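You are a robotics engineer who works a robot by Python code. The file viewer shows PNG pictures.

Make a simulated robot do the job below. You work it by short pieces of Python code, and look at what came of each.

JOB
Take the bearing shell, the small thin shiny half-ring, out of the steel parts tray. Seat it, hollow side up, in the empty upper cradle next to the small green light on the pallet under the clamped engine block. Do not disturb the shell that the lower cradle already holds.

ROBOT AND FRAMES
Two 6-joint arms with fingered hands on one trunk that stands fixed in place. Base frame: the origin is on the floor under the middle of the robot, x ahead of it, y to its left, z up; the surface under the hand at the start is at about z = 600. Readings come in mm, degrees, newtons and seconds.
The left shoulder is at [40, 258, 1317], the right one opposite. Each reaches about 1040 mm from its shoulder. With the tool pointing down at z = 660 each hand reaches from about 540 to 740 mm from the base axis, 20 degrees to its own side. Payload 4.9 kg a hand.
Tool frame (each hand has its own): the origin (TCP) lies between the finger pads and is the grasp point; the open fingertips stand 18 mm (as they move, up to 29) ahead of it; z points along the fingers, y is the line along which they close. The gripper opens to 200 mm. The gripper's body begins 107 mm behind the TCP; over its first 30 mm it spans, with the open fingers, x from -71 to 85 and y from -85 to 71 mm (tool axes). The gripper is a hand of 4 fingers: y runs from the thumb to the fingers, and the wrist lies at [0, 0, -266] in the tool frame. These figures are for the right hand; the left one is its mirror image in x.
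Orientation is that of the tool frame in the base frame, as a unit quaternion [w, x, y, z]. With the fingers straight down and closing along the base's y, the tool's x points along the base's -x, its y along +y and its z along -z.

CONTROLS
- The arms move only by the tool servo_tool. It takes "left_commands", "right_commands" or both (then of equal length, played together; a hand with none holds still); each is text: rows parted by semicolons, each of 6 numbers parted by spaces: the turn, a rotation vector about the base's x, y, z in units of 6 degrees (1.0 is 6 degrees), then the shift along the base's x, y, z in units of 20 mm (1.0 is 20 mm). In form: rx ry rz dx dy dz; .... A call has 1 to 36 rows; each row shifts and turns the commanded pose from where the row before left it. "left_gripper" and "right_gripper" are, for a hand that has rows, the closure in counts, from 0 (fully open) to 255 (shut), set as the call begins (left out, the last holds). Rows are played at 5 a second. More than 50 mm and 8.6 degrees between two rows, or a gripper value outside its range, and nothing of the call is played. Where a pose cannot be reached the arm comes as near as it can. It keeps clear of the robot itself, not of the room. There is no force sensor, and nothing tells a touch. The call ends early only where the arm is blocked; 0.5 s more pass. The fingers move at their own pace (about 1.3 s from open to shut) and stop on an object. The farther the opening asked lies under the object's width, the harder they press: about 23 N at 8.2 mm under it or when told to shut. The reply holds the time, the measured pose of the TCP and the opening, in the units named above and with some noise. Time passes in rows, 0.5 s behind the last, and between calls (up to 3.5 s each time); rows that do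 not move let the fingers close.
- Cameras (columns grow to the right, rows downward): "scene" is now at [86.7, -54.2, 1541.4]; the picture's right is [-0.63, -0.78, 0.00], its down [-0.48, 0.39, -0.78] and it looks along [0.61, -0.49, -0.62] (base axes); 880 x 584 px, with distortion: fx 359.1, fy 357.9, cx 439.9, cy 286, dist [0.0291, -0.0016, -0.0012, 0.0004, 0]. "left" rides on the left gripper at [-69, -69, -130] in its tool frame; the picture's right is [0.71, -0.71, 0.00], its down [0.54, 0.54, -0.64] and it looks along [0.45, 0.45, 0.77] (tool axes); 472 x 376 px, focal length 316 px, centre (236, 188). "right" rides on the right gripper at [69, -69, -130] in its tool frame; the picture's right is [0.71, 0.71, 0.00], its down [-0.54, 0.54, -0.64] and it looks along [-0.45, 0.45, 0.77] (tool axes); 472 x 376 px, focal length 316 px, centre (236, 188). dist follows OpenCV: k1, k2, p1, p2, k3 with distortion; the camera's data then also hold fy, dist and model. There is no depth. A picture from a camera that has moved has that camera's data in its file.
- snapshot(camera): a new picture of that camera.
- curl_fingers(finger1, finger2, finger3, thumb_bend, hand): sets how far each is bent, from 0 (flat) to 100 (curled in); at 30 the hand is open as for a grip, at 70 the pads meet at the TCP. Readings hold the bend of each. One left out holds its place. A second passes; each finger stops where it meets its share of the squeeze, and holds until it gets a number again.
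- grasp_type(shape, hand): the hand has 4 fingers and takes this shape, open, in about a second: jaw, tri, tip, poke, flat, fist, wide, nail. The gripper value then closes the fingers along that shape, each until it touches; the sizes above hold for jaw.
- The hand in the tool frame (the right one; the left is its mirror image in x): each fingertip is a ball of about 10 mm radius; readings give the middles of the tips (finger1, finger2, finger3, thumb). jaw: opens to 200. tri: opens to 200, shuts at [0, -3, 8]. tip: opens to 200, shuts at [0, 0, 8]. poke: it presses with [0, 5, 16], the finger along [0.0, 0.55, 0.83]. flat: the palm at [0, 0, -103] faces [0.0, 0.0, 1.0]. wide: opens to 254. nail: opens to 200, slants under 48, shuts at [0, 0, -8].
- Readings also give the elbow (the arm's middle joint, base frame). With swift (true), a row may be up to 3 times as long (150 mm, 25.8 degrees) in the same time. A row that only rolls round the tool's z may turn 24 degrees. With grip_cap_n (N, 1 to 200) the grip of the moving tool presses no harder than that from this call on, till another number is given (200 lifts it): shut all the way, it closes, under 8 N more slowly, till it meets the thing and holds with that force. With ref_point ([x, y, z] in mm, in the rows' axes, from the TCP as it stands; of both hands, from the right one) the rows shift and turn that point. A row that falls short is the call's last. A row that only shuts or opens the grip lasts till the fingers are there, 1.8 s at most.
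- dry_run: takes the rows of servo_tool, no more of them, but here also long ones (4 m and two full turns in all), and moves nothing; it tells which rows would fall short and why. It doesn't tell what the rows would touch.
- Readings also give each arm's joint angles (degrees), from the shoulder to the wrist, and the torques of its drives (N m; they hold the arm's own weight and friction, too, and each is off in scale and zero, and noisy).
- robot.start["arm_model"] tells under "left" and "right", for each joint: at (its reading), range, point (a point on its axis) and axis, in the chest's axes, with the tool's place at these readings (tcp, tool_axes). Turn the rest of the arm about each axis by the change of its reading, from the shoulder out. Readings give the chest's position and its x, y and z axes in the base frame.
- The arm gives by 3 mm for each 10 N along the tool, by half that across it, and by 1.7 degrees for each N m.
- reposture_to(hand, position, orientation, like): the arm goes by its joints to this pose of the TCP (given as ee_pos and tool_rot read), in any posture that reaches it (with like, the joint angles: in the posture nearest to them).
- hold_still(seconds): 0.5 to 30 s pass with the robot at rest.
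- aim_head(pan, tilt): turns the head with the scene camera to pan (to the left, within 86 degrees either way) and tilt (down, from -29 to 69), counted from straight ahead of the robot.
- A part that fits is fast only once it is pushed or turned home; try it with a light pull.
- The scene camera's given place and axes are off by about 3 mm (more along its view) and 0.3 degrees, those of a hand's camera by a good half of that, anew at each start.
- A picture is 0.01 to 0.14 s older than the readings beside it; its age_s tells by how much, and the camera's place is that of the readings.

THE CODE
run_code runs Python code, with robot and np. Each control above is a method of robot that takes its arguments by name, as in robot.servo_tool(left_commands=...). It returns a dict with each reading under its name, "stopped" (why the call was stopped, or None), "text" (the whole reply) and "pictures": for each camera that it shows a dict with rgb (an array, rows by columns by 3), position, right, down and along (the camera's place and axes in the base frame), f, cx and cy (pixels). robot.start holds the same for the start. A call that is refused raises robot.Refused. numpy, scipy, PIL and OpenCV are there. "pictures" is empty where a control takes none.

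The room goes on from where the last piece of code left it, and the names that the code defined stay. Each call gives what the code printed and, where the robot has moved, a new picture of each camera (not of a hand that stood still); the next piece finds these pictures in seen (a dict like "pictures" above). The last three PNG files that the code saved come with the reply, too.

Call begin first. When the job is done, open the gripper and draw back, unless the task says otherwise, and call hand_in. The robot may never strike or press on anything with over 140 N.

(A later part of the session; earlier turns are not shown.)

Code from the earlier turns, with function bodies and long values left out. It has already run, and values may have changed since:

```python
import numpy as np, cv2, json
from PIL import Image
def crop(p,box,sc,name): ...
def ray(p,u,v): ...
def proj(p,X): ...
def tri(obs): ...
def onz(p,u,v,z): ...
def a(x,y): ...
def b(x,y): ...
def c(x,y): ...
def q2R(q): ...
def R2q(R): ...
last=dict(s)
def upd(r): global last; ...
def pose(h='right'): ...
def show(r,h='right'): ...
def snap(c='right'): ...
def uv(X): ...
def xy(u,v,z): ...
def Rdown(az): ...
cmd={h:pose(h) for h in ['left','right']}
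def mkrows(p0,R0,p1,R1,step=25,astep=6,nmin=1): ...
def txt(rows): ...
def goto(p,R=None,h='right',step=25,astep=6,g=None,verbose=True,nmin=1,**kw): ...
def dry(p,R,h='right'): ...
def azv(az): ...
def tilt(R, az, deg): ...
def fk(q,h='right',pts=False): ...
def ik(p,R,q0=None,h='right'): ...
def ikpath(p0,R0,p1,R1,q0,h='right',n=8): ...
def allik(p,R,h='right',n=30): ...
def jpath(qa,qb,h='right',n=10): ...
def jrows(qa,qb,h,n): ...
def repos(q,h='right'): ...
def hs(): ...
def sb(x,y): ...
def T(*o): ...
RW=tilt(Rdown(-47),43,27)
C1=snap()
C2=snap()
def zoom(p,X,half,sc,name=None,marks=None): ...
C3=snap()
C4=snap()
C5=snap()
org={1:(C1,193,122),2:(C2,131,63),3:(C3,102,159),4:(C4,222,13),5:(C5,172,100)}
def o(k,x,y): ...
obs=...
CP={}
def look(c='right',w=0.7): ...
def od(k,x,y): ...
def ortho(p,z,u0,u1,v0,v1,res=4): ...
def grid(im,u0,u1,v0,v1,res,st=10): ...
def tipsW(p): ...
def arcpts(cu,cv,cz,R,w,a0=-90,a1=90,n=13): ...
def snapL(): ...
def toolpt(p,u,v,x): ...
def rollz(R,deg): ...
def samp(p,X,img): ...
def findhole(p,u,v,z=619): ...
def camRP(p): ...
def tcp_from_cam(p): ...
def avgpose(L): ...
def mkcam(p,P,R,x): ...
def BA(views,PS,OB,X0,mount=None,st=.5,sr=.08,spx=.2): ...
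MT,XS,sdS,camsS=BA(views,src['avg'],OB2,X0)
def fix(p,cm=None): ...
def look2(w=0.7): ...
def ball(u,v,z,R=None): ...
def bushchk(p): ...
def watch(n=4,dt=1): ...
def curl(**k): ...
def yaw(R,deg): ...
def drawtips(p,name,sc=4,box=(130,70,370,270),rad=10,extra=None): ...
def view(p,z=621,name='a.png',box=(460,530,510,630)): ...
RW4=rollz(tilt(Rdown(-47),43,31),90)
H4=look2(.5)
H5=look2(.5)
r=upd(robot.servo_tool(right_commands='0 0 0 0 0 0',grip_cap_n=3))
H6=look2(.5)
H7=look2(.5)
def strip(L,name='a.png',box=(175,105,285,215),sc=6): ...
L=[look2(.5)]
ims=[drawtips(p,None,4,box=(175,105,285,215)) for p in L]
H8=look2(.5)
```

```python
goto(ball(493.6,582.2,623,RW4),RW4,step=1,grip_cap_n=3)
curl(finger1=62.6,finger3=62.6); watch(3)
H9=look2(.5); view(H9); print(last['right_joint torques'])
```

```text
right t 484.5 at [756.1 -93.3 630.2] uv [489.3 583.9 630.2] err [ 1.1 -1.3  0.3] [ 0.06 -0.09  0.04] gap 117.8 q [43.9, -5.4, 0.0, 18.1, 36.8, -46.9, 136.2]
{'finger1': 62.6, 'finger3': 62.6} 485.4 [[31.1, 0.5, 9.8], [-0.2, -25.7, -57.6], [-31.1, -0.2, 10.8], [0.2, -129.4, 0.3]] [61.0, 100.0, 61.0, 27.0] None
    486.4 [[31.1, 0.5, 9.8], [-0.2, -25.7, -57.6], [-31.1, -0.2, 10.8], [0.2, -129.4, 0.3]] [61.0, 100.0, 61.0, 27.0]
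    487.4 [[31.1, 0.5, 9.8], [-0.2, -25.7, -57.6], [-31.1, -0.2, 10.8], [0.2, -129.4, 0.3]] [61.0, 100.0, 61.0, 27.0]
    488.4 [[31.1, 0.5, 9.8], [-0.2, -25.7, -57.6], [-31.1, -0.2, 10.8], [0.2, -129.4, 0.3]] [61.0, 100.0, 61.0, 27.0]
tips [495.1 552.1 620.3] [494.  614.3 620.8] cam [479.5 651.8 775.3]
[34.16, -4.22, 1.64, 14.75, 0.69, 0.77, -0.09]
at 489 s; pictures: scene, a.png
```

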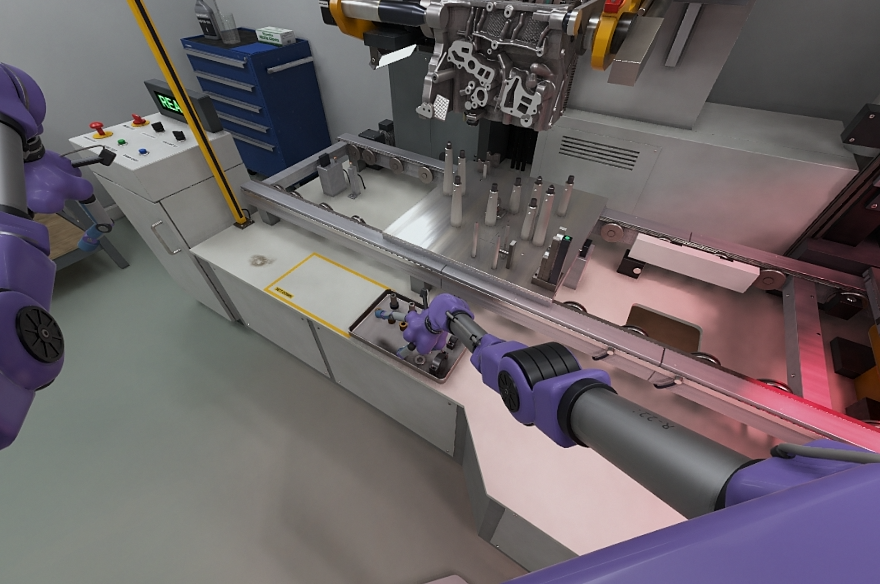

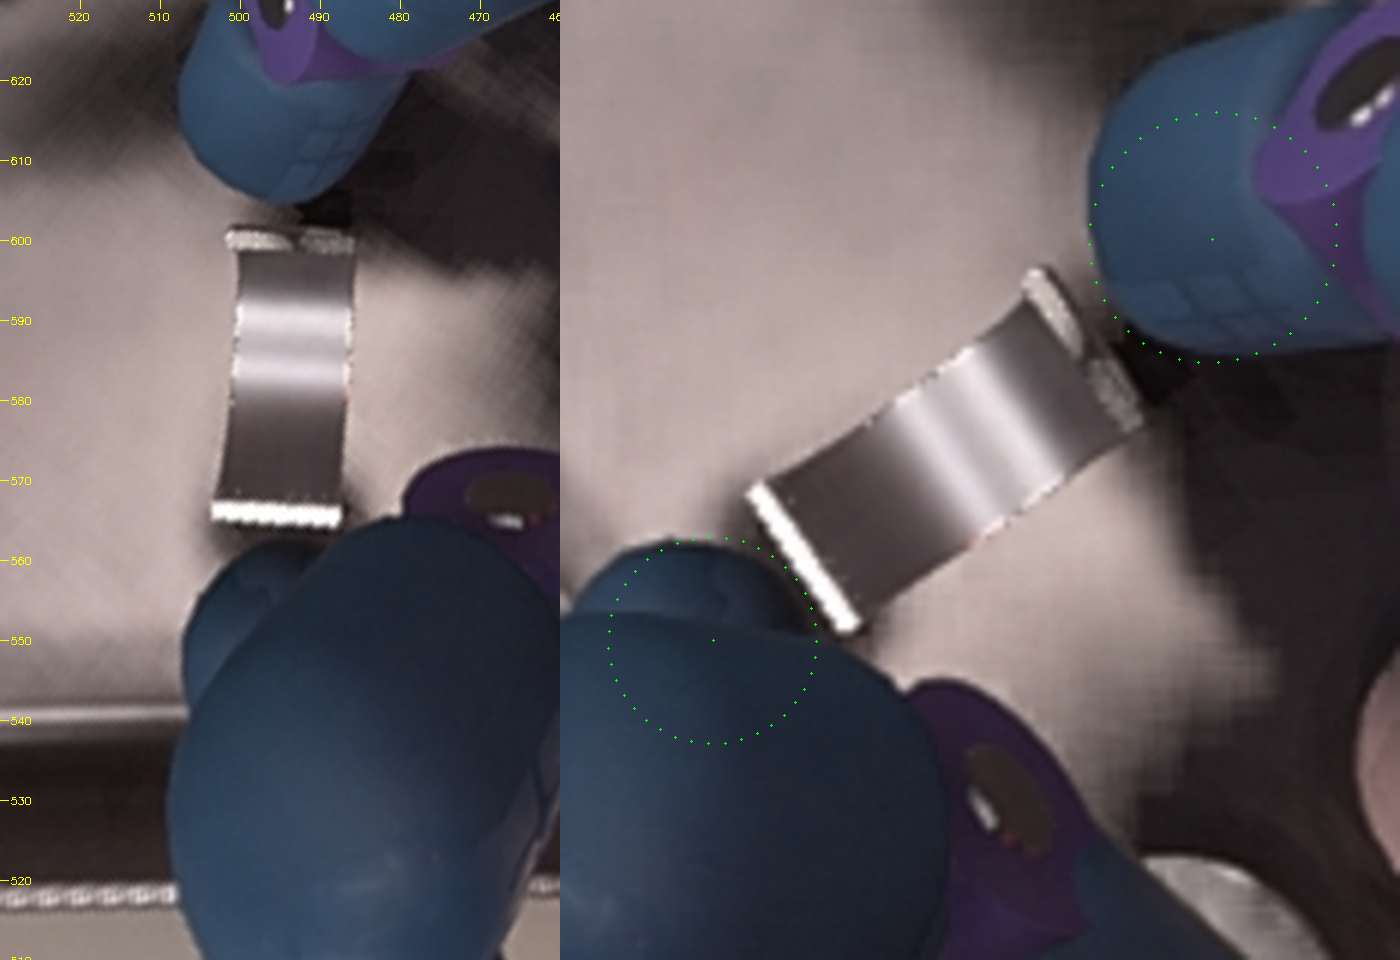

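```python
curl(finger1=66,finger3=66); watch(5)
I1=look2(.5); view(I1); print(last['right_joint torques'])
```

```text
{'finger1': 66, 'finger3': 66} 490.2 [[29.3, -0.1, 10.8], [-0.2, -25.7, -57.6], [-29.1, -0.3, 10.4], [0.2, -129.4, 0.3]] [62.0, 100.0, 62.0, 27.0] None
    491.2 [[27.3, -0.2, 10.0], [-0.2, -25.7, -57.6], [-27.0, 0.3, 9.7], [0.2, -129.4, 0.3]] [62.0, 100.0, 62.0, 27.0]
    492.2 [[27.5, 0.0, 10.9], [-0.2, -25.7, -57.6], [-26.7, 0.1, 11.9], [0.2, -129.4, 0.3]] [62.0, 100.0, 62.0, 27.0]
    493.2 [[25.6, -0.4, 11.1], [-0.2, -25.7, -57.6], [-26.7, 0.1, 11.9], [0.2, -129.4, 0.3]] [63.0, 100.0, 62.0, 27.0]
    494.2 [[25.6, -0.4, 11.1], [-0.2, -25.7, -57.6], [-26.7, 0.1, 11.9], [0.2, -129.4, 0.3]] [63.0, 100.0, 62.0, 27.0]
    495.2 [[25.6, -0.4, 11.1], [-0.2, -25.7, -57.6], [-26.7, 0.1, 11.9], [0.2, -129.4, 0.3]] [63.0, 100.0, 62.0, 27.0]
tips [495.4 556.5 619.2] [495.4 608.8 620.2] cam [479.5 651.8 775.3]
[34.26, -4.22, 1.62, 14.85, 0.72, 0.74, -0.1]
at 496 s; pictures: scene, a.png
```

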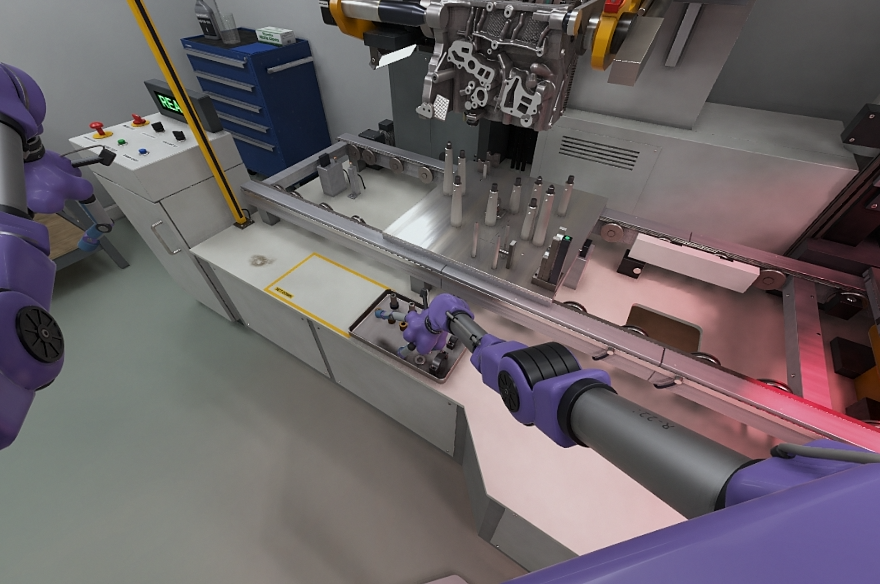

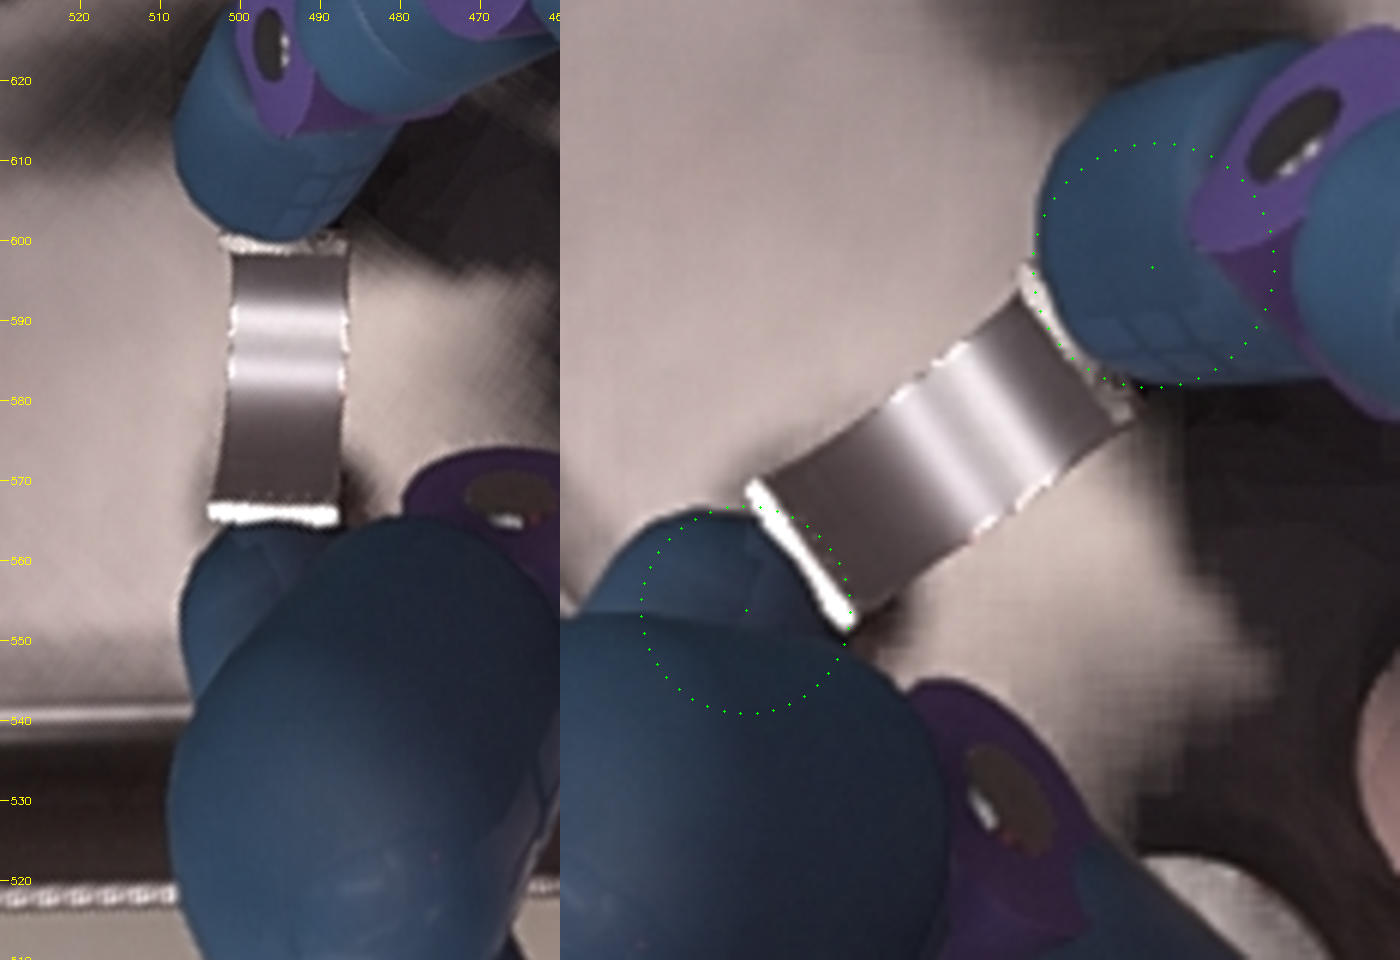

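```python
goto(ball(493.6,582.2,628,RW4),RW4,step=1); watch(1); I2=look2(.5); watch(2,2); I3=look2(.5)
strip([I1,I2,I3],sc=5)
```

```text
right t 497.1 at [755.7 -93.5 633.5] uv [488.9 583.8 633.5] err [ 0.7 -1.5 -1.4] [ 0.06 -0.09  0.04] gap 116.2 q [41.8, -5.4, 0.0, 22.7, 36.3, -49.5, 138.5]
    498.1 [[25.6, -0.4, 11.1], [-0.2, -25.7, -57.6], [-26.7, 0.1, 11.9], [0.2, -129.4, 0.3]] [63.0, 100.0, 62.0, 27.0]
    500.6 [[25.6, -0.4, 11.1], [-0.2, -25.7, -57.6], [-26.7, 0.1, 11.9], [0.2, -129.4, 0.3]] [63.0, 100.0, 62.0, 27.0]
    502.6 [[25.6, -0.4, 11.1], [-0.2, -25.7, -57.6], [-26.7, 0.1, 11.9], [0.2, -129.4, 0.3]] [63.0, 100.0, 62.0, 27.0]
at 503 s; pictures: scene, right, a.png
```

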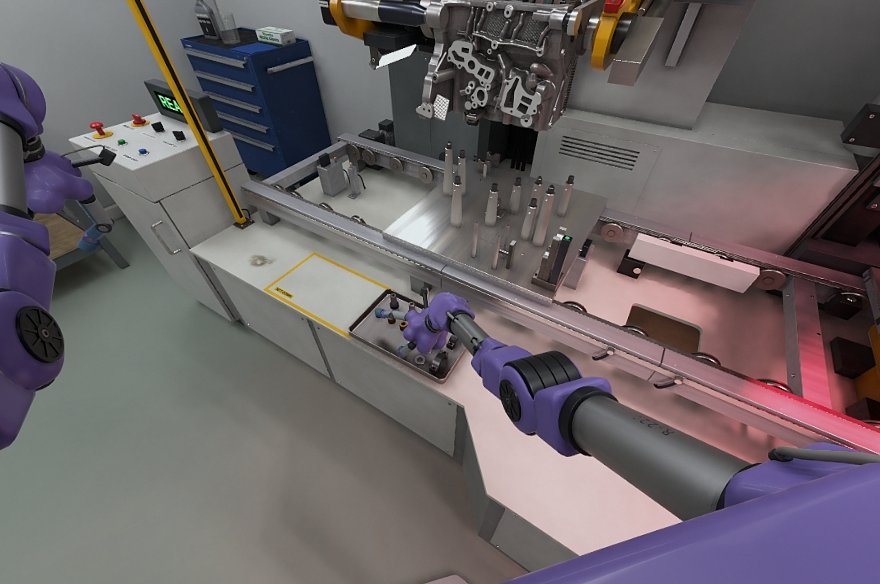

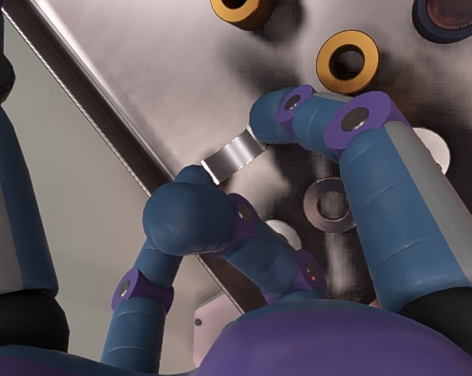

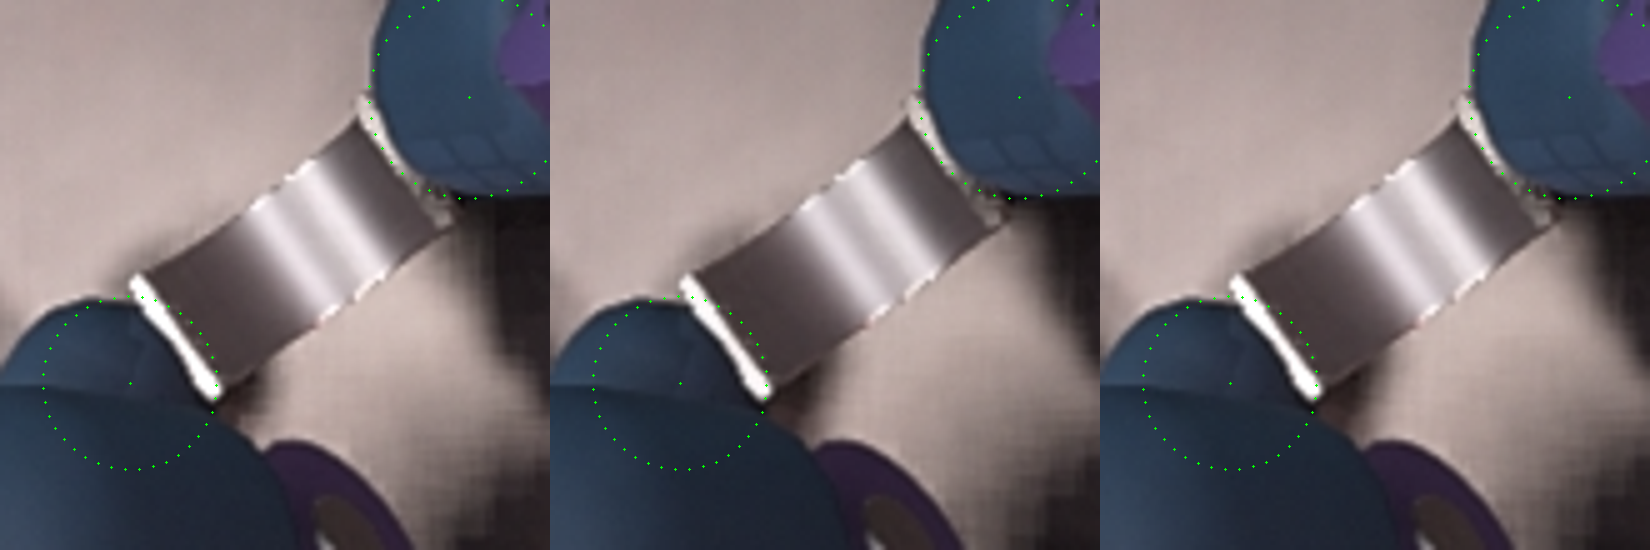

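```python
goto(ball(488,580,642,RW4),RW4,step=4)
goto(ball(478,575,650,RW4),RW4,step=14)
goto(ball(490,580,642,RW4),RW4,step=14)
I4=look2(.5); watch(2,10); I5=look2(.5)
strip([I3,I4,I5],sc=5)
q=np.array(last['right_joint angles']); p0,R0=cmd['right']
WP=[(xy(470,575,730),RW4),(xy(430,590,860),yaw(RW4,15)),(xy(390,610,960),yaw(RW4,25)),(xy(300,730,1040),yaw(RW4,25)),(xy(215,830,1045),yaw(RW4,12)),(ball(202,880,1030,RW4),RW4),(ball(202,880,985,RW4),RW4)]
for P_,R_ in WP:
    q,e=ikpath(p0,R0,P_,R_,q,n=4); p0,R0=P_,R_; print(uv(P_),q,e)
```

```text
right t 504.1 at [751.  -96.7 648.6] uv [483.3 582.9 648.6] err [ 1.6 -2.5 -0.3] [ 0.06 -0.09  0.04] gap 116.3 q [36.3, -5.4, 0.0, 34.4, 35.8, -56.6, 143.5]
right t 504.8 at [ 740.2 -101.7  656.9] uv [472.  579.2 656.9] err [ 1.5 -4.4  0. ] [ 0.06 -0.09  0.04] gap 116.3 q [32.1, -5.3, 0.0, 42.5, 36.0, -61.2, 146.3]
right t 505.5 at [751.3 -95.3 647.4] uv [484.5 582.1 647.4] err [ 0.4 -2.5 -1.5] [0.11 0.01 0.06] gap 116.3 q [37.0, -5.5, 0.0, 33.1, 35.8, -56.0, 143.1]
    516.0 [[25.6, -0.4, 11.1], [-0.2, -25.7, -57.6], [-26.7, 0.1, 11.9], [0.2, -129.4, 0.3]] [63.0, 100.0, 62.0, 27.0]
    526.0 [[25.6, -0.4, 11.1], [-0.2, -25.7, -57.6], [-26.7, 0.1, 11.9], [0.2, -129.4, 0.3]] [63.0, 100.0, 62.0, 27.0]
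[470. 575. 730.] [ 27.4  -6.2   0.   60.6  37.5 -76.7 156.5] 0
[430. 590. 860.] [  29.6   -0.4    0.    76.4   59.7 -107.4  159.7] 0
[390. 610. 960.] [  35.4    6.1    0.    81.9   82.  -129.8  168.5] 0
[ 300.  730. 1040.] [  45.5   22.4    0.    73.1  102.2 -138.3  170.5] 0
[ 215.  830. 1045.] [  46.7   33.7    0.    65.8   99.9 -127.5  165.6] 0
[ 197.9  880.  1036.9] [  48.1   35.3    0.    61.    91.2 -117.7  165.7] 0
[197.9 880.  991.9] [  45.1   34.7    0.    59.3   88.2 -111.8  160.4] 0
at 527 s; pictures: scene, right, a.png
```

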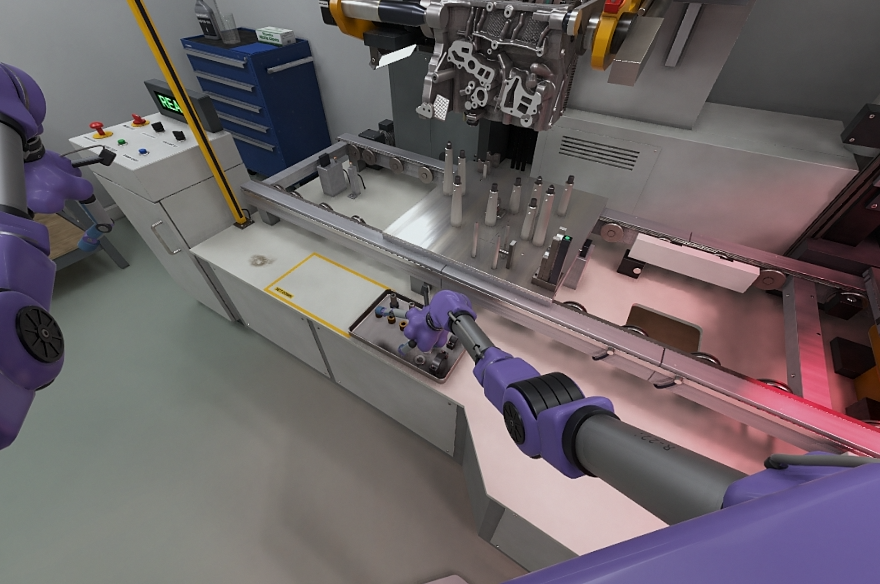

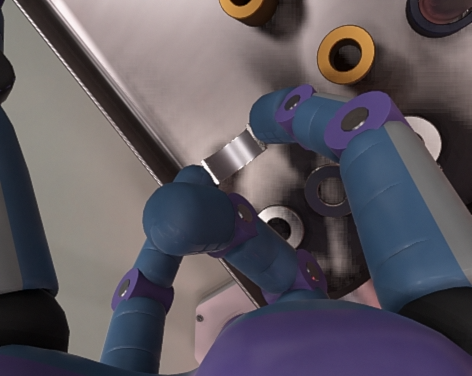

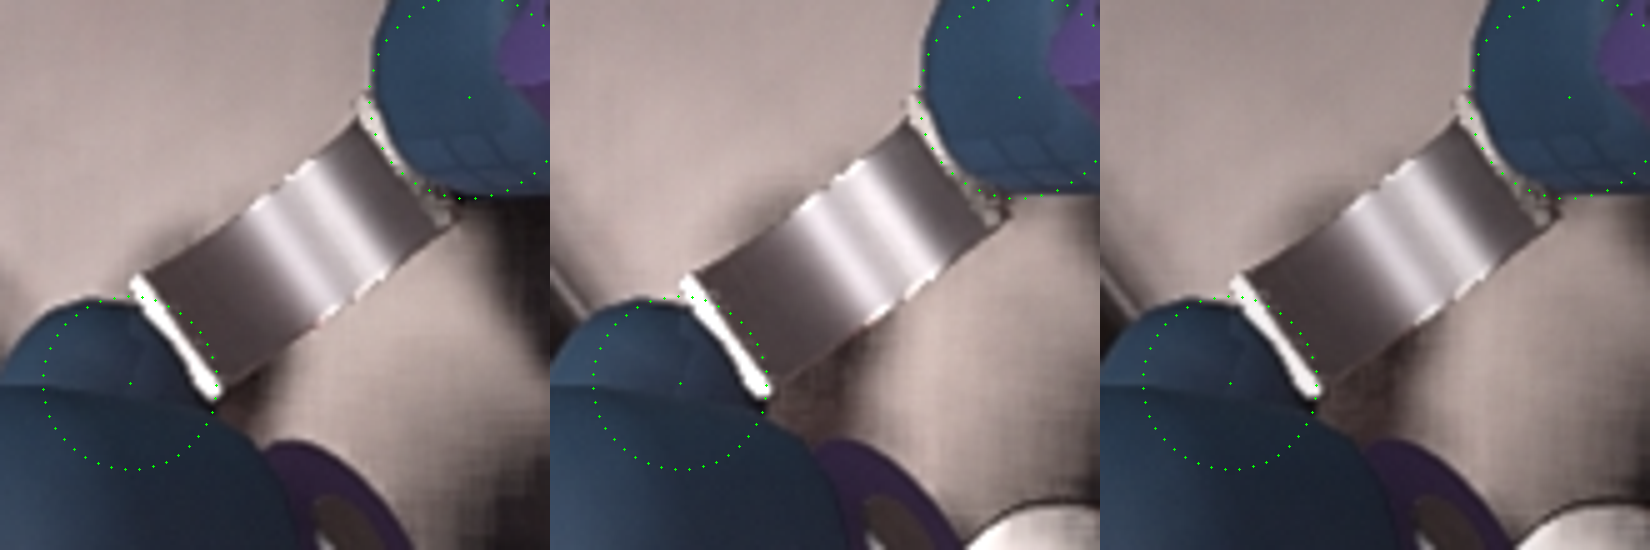

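```python
WP=[(xy(470,575,730),RW4),(xy(430,590,860),yaw(RW4,17)),(xy(390,610,950),yaw(RW4,30)),(xy(300,730,1030),yaw(RW4,30)),(xy(215,830,1040),yaw(RW4,12))]
q=np.array(last['right_joint angles']); p0,R0=cmd['right']; rows=[]
for P_,R_ in WP:
    q,e=ikpath(p0,R0,P_,R_,q,n=4); rows+=mkrows(p0,R0,P_,R_,25,4); p0,R0=P_,R_; print(uv(P_),q,e)
tx=robot.dry_run(right_commands=txt(rows))['text']; print(len(rows),tx)
if 'short' not in tx:
    for P_,R_ in WP[:3]: goto(P_,R_,step=9,astep=1.5)
    I6=look2(.5); strip([I5,I6],sc=6); print(last['right_fingertips'])
```

```text
[470. 575. 730.] [ 27.4  -6.2   0.   60.6  37.5 -76.7 156.5] 0
[430. 590. 860.] [  30.3   -0.2    0.    75.4   61.  -108.2  158.2] 0
[390. 610. 950.] [  36.6    6.3    0.    78.4   83.6 -130.5  163.5] 0
[ 300.  730. 1030.] [  46.7   21.8    0.    69.4  103.2 -140.   165.6] 0
[ 215.  830. 1040.] [  46.3   33.7    0.    65.7   99.5 -126.8  164.9] 0
28 every row is in reach
right fingertips at the last pose, as now bent (base frame): [[749.0, -472.0, 1031.0], [719.0, -469.0, 1103.0], [705.0, -442.0, 1030.0], [787.0, -372.0, 1106.0]]
right t 529.0 at [ 738.2 -101.7  730. ] uv [470.5 577.8 730. ] err [ 2.3 -1.7  0. ] [ 0.05 -0.12  0.14] gap 116.3 q [27.7, -6.0, 0.0, 60.4, 37.8, -76.7, 156.3]
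right t 532.6 at [ 717.6 -139.8  858.5] uv [429.5 591.6 858.5] err [ 0.7 -1.6 -1.5] [ 0.03  0.09 -0.3 ] gap 116.3 q [30.5, -0.1, 0.0, 75.0, 60.8, -107.9, 158.3]
right t 535.5 at [ 702.5 -182.2  948.5] uv [389.5 612.4 948.5] err [ 1.3 -2.1 -1.5] [0.12 0.28 0.02] gap 116.3 q [36.8, 6.5, 0.0, 77.8, 83.8, -130.4, 163.3]
[[25.6, -0.4, 11.1], [-0.2, -25.7, -57.6], [-26.7, 0.1, 11.9], [0.2, -129.4, 0.3]]
at 536 s; pictures: scene, right, a.png
```

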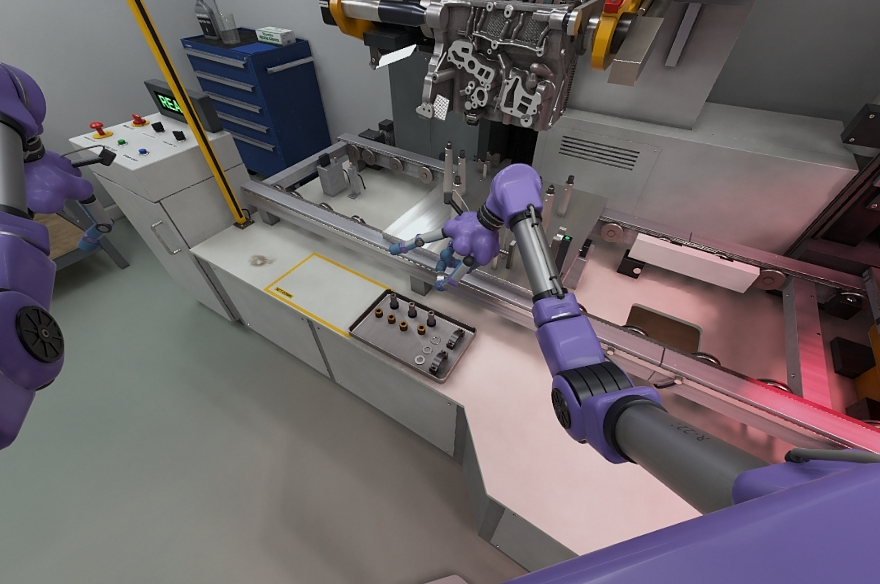

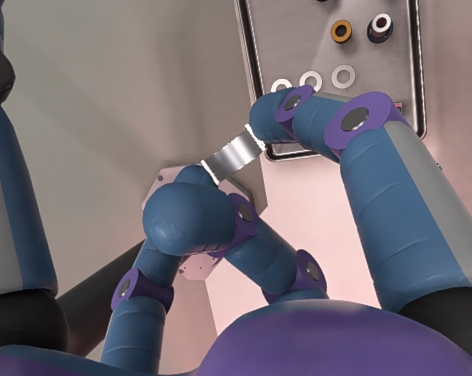

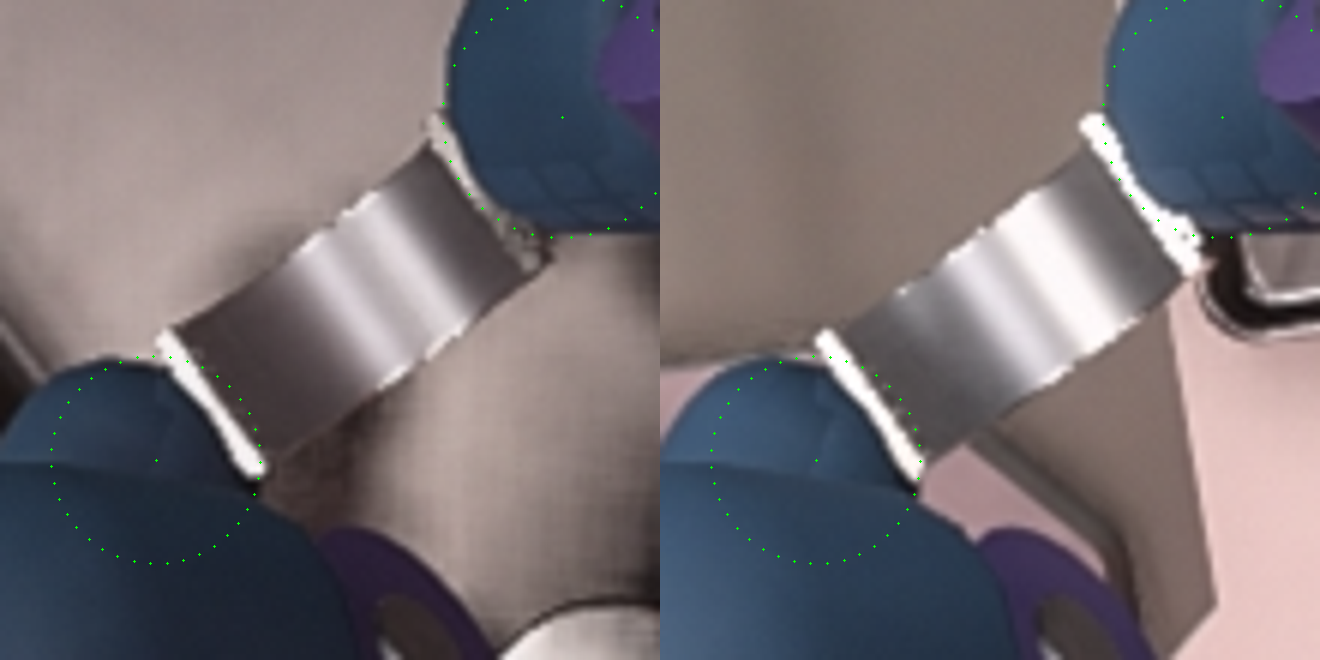

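```python
for P_,R_ in WP[3:]: goto(P_,R_,step=9,astep=1.5)
goto(ball(170,875,1035,RW4),RW4,step=8,astep=1.5); J1=look2(1)
goto(ball(165,880,1012,RW4),RW4,step=6); J2=look2(1)
goto(ball(135,890,1012,RW4),RW4,step=6); J3=look2(1)
CR=xy(202,880,975)
zoom(J1,CR,70,8,'a.png');zoom(J2,CR,70,8,'b.png');zoom(J3,CR,70,8,'c.png')
```

```text
right t 540.1 at [ 716.2 -329.5 1029.3] uv [ 299.1  729.4 1029.3] err [-1.1 -0.2 -0.7] [ 0.1   0.17 -0.01] gap 116.3 q [46.7, 21.9, 0.0, 69.3, 103.6, -140.2, 165.9]
right t 543.4 at [ 722.4 -461.  1039.2] uv [ 213.9  829.8 1039.2] err [-0.9 -0.6 -0.8] [0.41 0.04 0.01] gap 116.3 q [46.3, 33.8, 0.0, 65.6, 99.9, -126.9, 165.0]
right t 545.7 at [ 716.9 -527.6 1042.4] uv [ 164.5  874.8 1042.4] err [-1.2 -0.8  0.5] [ 0.54  0.01 -0.16] gap 116.3 q [44.2, 39.7, 0.0, 65.4, 97.3, -118.9, 167.8]
right t 548.1 at [ 717.3 -534.2 1017.4] uv [ 160.3  879.9 1017.4] err [-0.5 -0.3 -1.5] [ 0.5  -0.   -0.02] gap 116.3 q [43.2, 39.6, 0.0, 63.3, 95.6, -115.8, 164.0]
right t 550.6 at [ 702.3 -561.5 1019.7] uv [ 130.7  889.6 1019.7] err [-0.4  0.1  0.8] [0.43 0.11 0.1 ] gap 116.3 q [42.0, 42.9, 0.0, 62.6, 98.6, -115.5, 162.0]
a.png origin 172 29 scale 8
b.png origin 149 30 scale 8
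c.png origin 112 4 scale 8
at 552 s; pictures: scene, right, a.png, b.png, c.png
```

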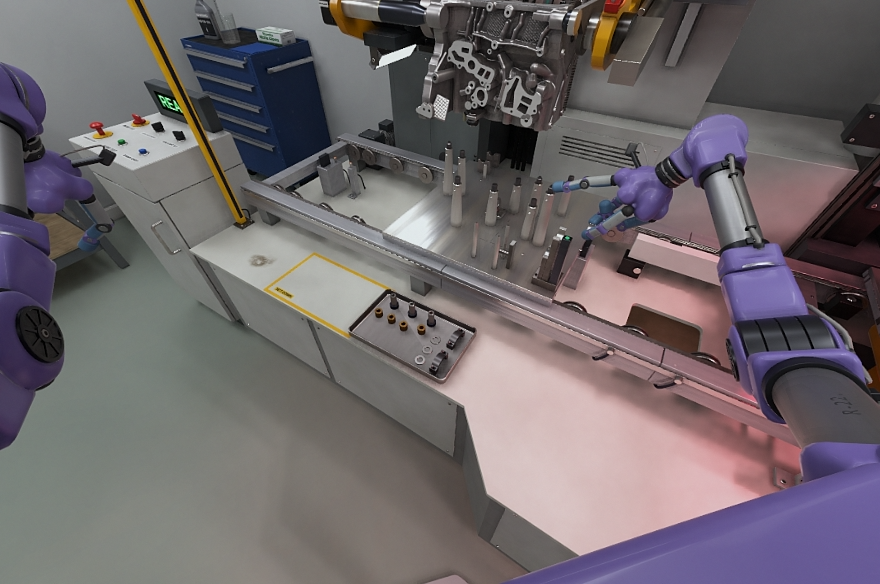

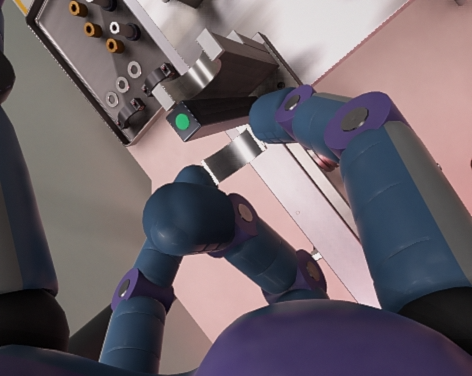

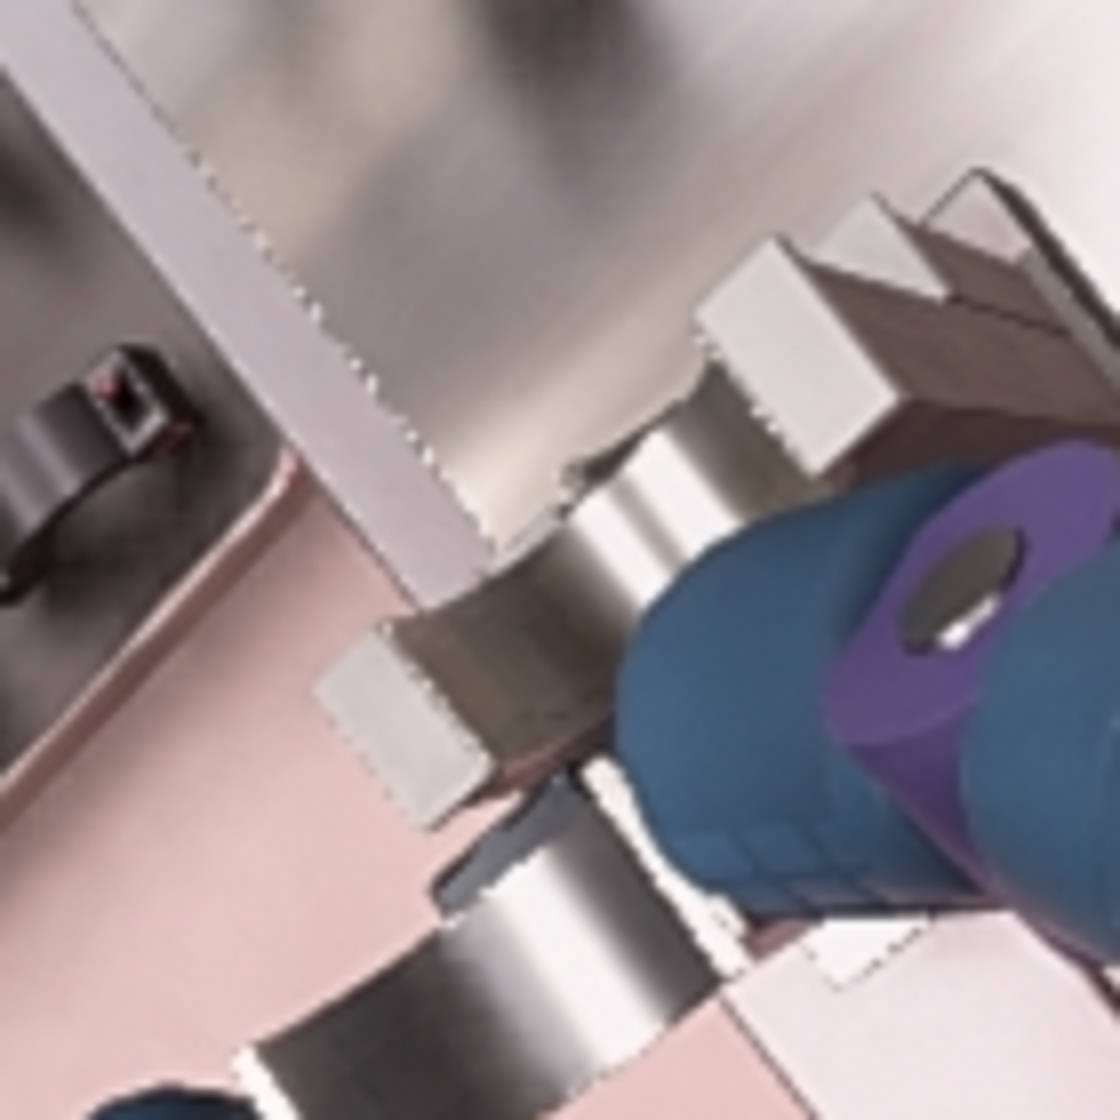

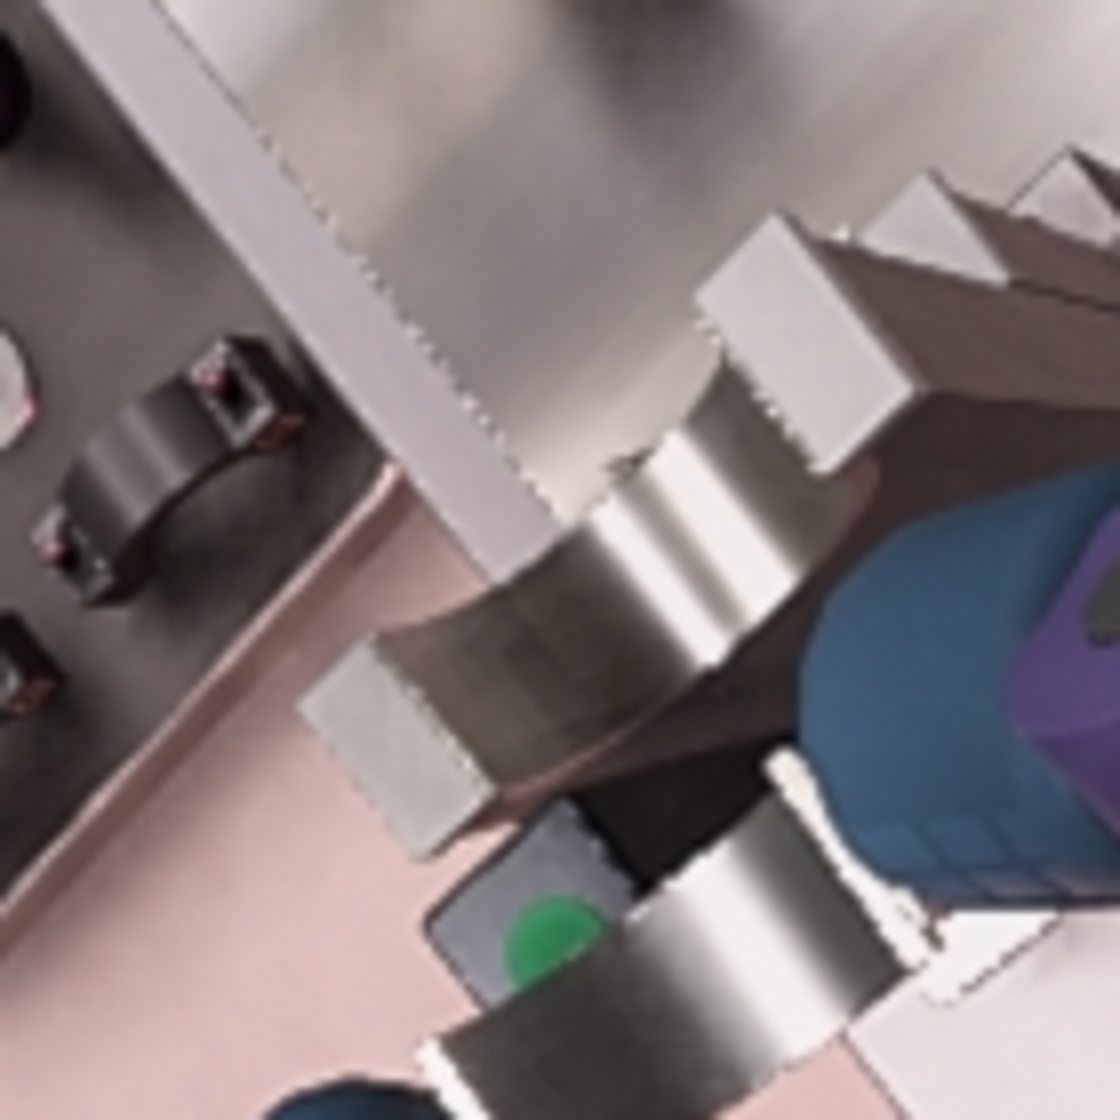

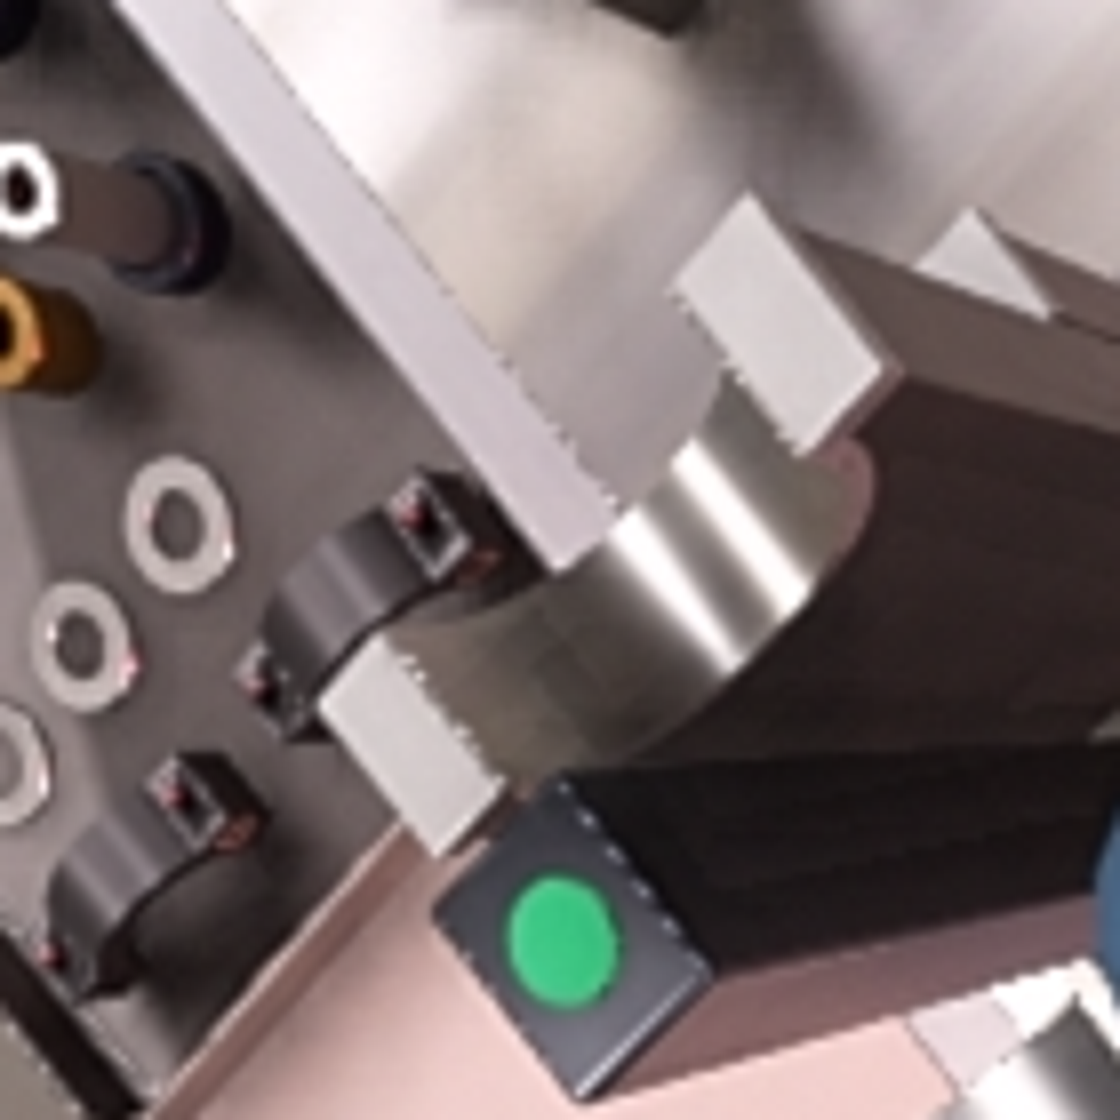

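```python
cv_=[C1,C2,C3,C4,C5,J1,J2,J3]
cc=[(xy(200,800,1090),RW),(xy(197,880,1060),RW),(xy(270,850,1050),RW),(xy(120,850,1050),RW),(xy(197,850,1020),RW)]
PSc=[avgpose([cc[i],cv_[i]['tcp'],tcp_from_cam(cv_[i])]) for i in range(5)]+[p['tcp'] for p in cv_[5:]]
org.update({6:(J1,172,29),7:(J2,149,30),8:(J3,112,4)})
add={6:{'FO+':(775,240),'FO-':(897,400),'FI-':(815,473),'FI+':(695,313),'NI+':(380,628),'NI-':(490,766),'NO-':(425,828),'NO+':(314,688)},
7:{'FO+':(777,214),'FO-':(915,390),'FI-':(823,471),'FI+':(692,295),'NI+':(368,638),'NI-':(492,789),'NO-':(422,858),'NO+':(297,706)},
8:{'FO+':(750,193),'FO-':(884,368),'FI-':(802,455),'FI+':(670,281),'NI+':(383,636),'NI-':(503,782),'NO-':(441,856),'NO+':(319,706),'G':(563,943)}}
for i,d in add.items():
    for k,v_ in d.items(): obs[k][i]=v_
obs['lFO+'].update({6:(875,197),7:(931,174),8:(970,208)})
keys=['NO+','NI+','NI-','NO-','FI+','FO+','FO-','FI-','G','Gc','lsN+','lsF+','lsF-','lNO+','lFO+','lNO-']
OBc=[(i-1,j,np.array(o(i,*v_)[1:])) for j,k in enumerate(keys) for i,v_ in obs[k].items()]
_,XC,sdC,camsC=BA(cv_,PSc,OBc,[CP[k] for k in keys],mount=MT,st=.55,spx=.4)
for k,X,sd in zip(keys,XC,sdC): print(k,uv(X),sd.round(1))
cen=uv(XC[:8].mean(0)); print('centre',cen)
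A1=arcpts(cen[0],cen[1],cen[2],19.2,17,n=19)
Image.fromarray(np.hstack([zoom(camsC[i],xy(*cen),48,7,marks=[A1]) for i in (2,7)])).save('a.png')
```

```text
px rms 0.26 mount [0. 0. 0. 0. 0. 0.] sd [1.5  1.5  1.5  0.17 0.17 0.17]
NO+ [210.1 852.8 972.6] [0.2 0.2 0.5]
NI+ [210.1 862.  973.2] [0.2 0.2 0.5]
NI- [193.6 862.4 973. ] [0.2 0.2 0.5]
NO- [193.4 853.1 972.5] [0.2 0.2 0.5]
FI+ [210.9 900.6 972.2] [0.3 0.2 0.6]
FO+ [210.6 909.7 973. ] [0.3 0.2 0.6]
FO- [193.7 909.8 973.1] [0.3 0.2 0.6]
FI- [194.  900.6 972.6] [0.2 0.2 0.6]
G [177.9 861.7 980.6] [0.2 0.3 0.6]
Gc [188.4 870.4 979.5] [0.4 0.3 1. ]
lsN+ [226.5 864.4 899.8] [0.4 0.4 1.9]
lsF+ [226.2 897.3 902.2] [0.6 0.5 1.8]
lsF- [213.  896.8 904.3] [0.5 0.6 1.7]
lNO+ [223.  852.9 904. ] [0.4 0.3 1.2]
lFO+ [223.5 909.6 905.9] [0.3 0.3 0.8]
lNO- [210.  853.  903.8] [0.3 0.3 1.2]
centre [202.1 881.4 972.8]
at 552 s; pictures: a.png
```

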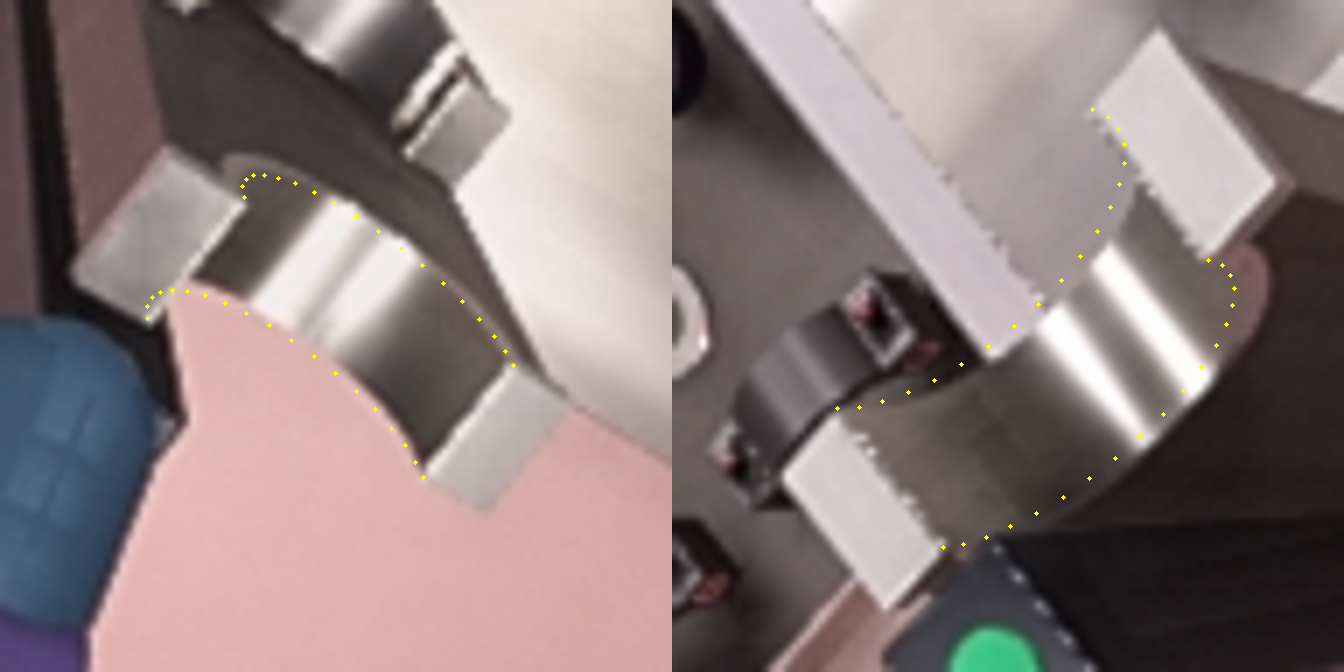

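```python
P,R=I1['tcp']
SHT=R.inv().apply(np.array([xy(495.8,565.8,621.3),xy(494.4,599.8,621.3)])-P); SC=SHT.mean(0); print(SHT.round(1),SC.round(1))
RP=yaw(RW4,2.8)
def at(u,v,z,R=None):
    R=RP if R is None else R
    return xy(u,v,z)-R.apply(SC)
goto(at(165,882,1012),RP,step=6)
goto(at(202.1,881.4,1008),RP,step=5)
goto(at(202.1,881.4,1000),RP,step=2)
def cview(p,name='a.png',res=10,box=(175,230,840,920)):
    P,R=p['tcp']; sh=P+R.apply(SHT); print('shell ends',uv(sh[0]),uv(sh[1]),'centre',uv(sh.mean(0)),'tips',uv(tipsW(p)[2]),uv(tipsW(p)[0]))
    ims=[]
    for z in (972.8,sh[:,2].mean()):
        im=grid(ortho(p,z,*box,res=res),*box,res)
        for X in (XC[:8] if z==972.8 else sh):
            u,v,_=uv(X); cv2.circle(im,(int((box[1]-u)*res),int((box[3]-v)*res)),3,(255,0,0),-1)
        ims.append(im)
    Image.fromarray(np.hstack(ims)).save(name)
K1=look2(1); cview(K1); print(last['right_joint torques'],last['right_fingertips'])
```

```text
[[-17.4  -1.3  10.3]
 [ 16.6  -0.1   9.6]] [-0.4 -0.7 10. ]
right t 553.2 at [ 718.7 -537.1 1019. ] uv [ 159.3  883.  1019. ] err [ 0.2 -0.2 -1.2] [ 0.07  0.27 -0.35] gap 116.3 q [45.0, 39.2, 0.0, 60.8, 95.8, -117.6, 161.4]
right t 555.0 at [ 745.3 -512.1 1015.5] uv [ 195.8  882.8 1015.5] err [ 0.1 -0.9 -0.7] [ 0.07  0.27 -0.35] gap 116.3 q [48.6, 34.7, 0.0, 57.3, 90.3, -116.5, 160.5]
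right t 556.1 at [ 744.3 -512.2 1008.3] uv [ 195.   882.2 1008.3] err [-0.9 -1.   0.1] [ 0.07  0.27 -0.35] gap 116.3 q [48.0, 34.6, 0.0, 57.0, 89.8, -115.5, 159.5]
shell ends [ 201.6  864.1 1000.1] [ 201.7  898.2 1000. ] centre [ 201.6  881.2 1000. ] tips [200.8 854.8 998. ] [203.1 907.1 998.8]
[33.03, 17.32, 1.54, 15.15, 1.12, 0.91, -0.07] [[25.6, -0.4, 11.1], [-0.2, -25.7, -57.6], [-26.7, 0.1, 11.9], [0.2, -129.4, 0.3]]
at 557 s; pictures: scene, right, a.png
```

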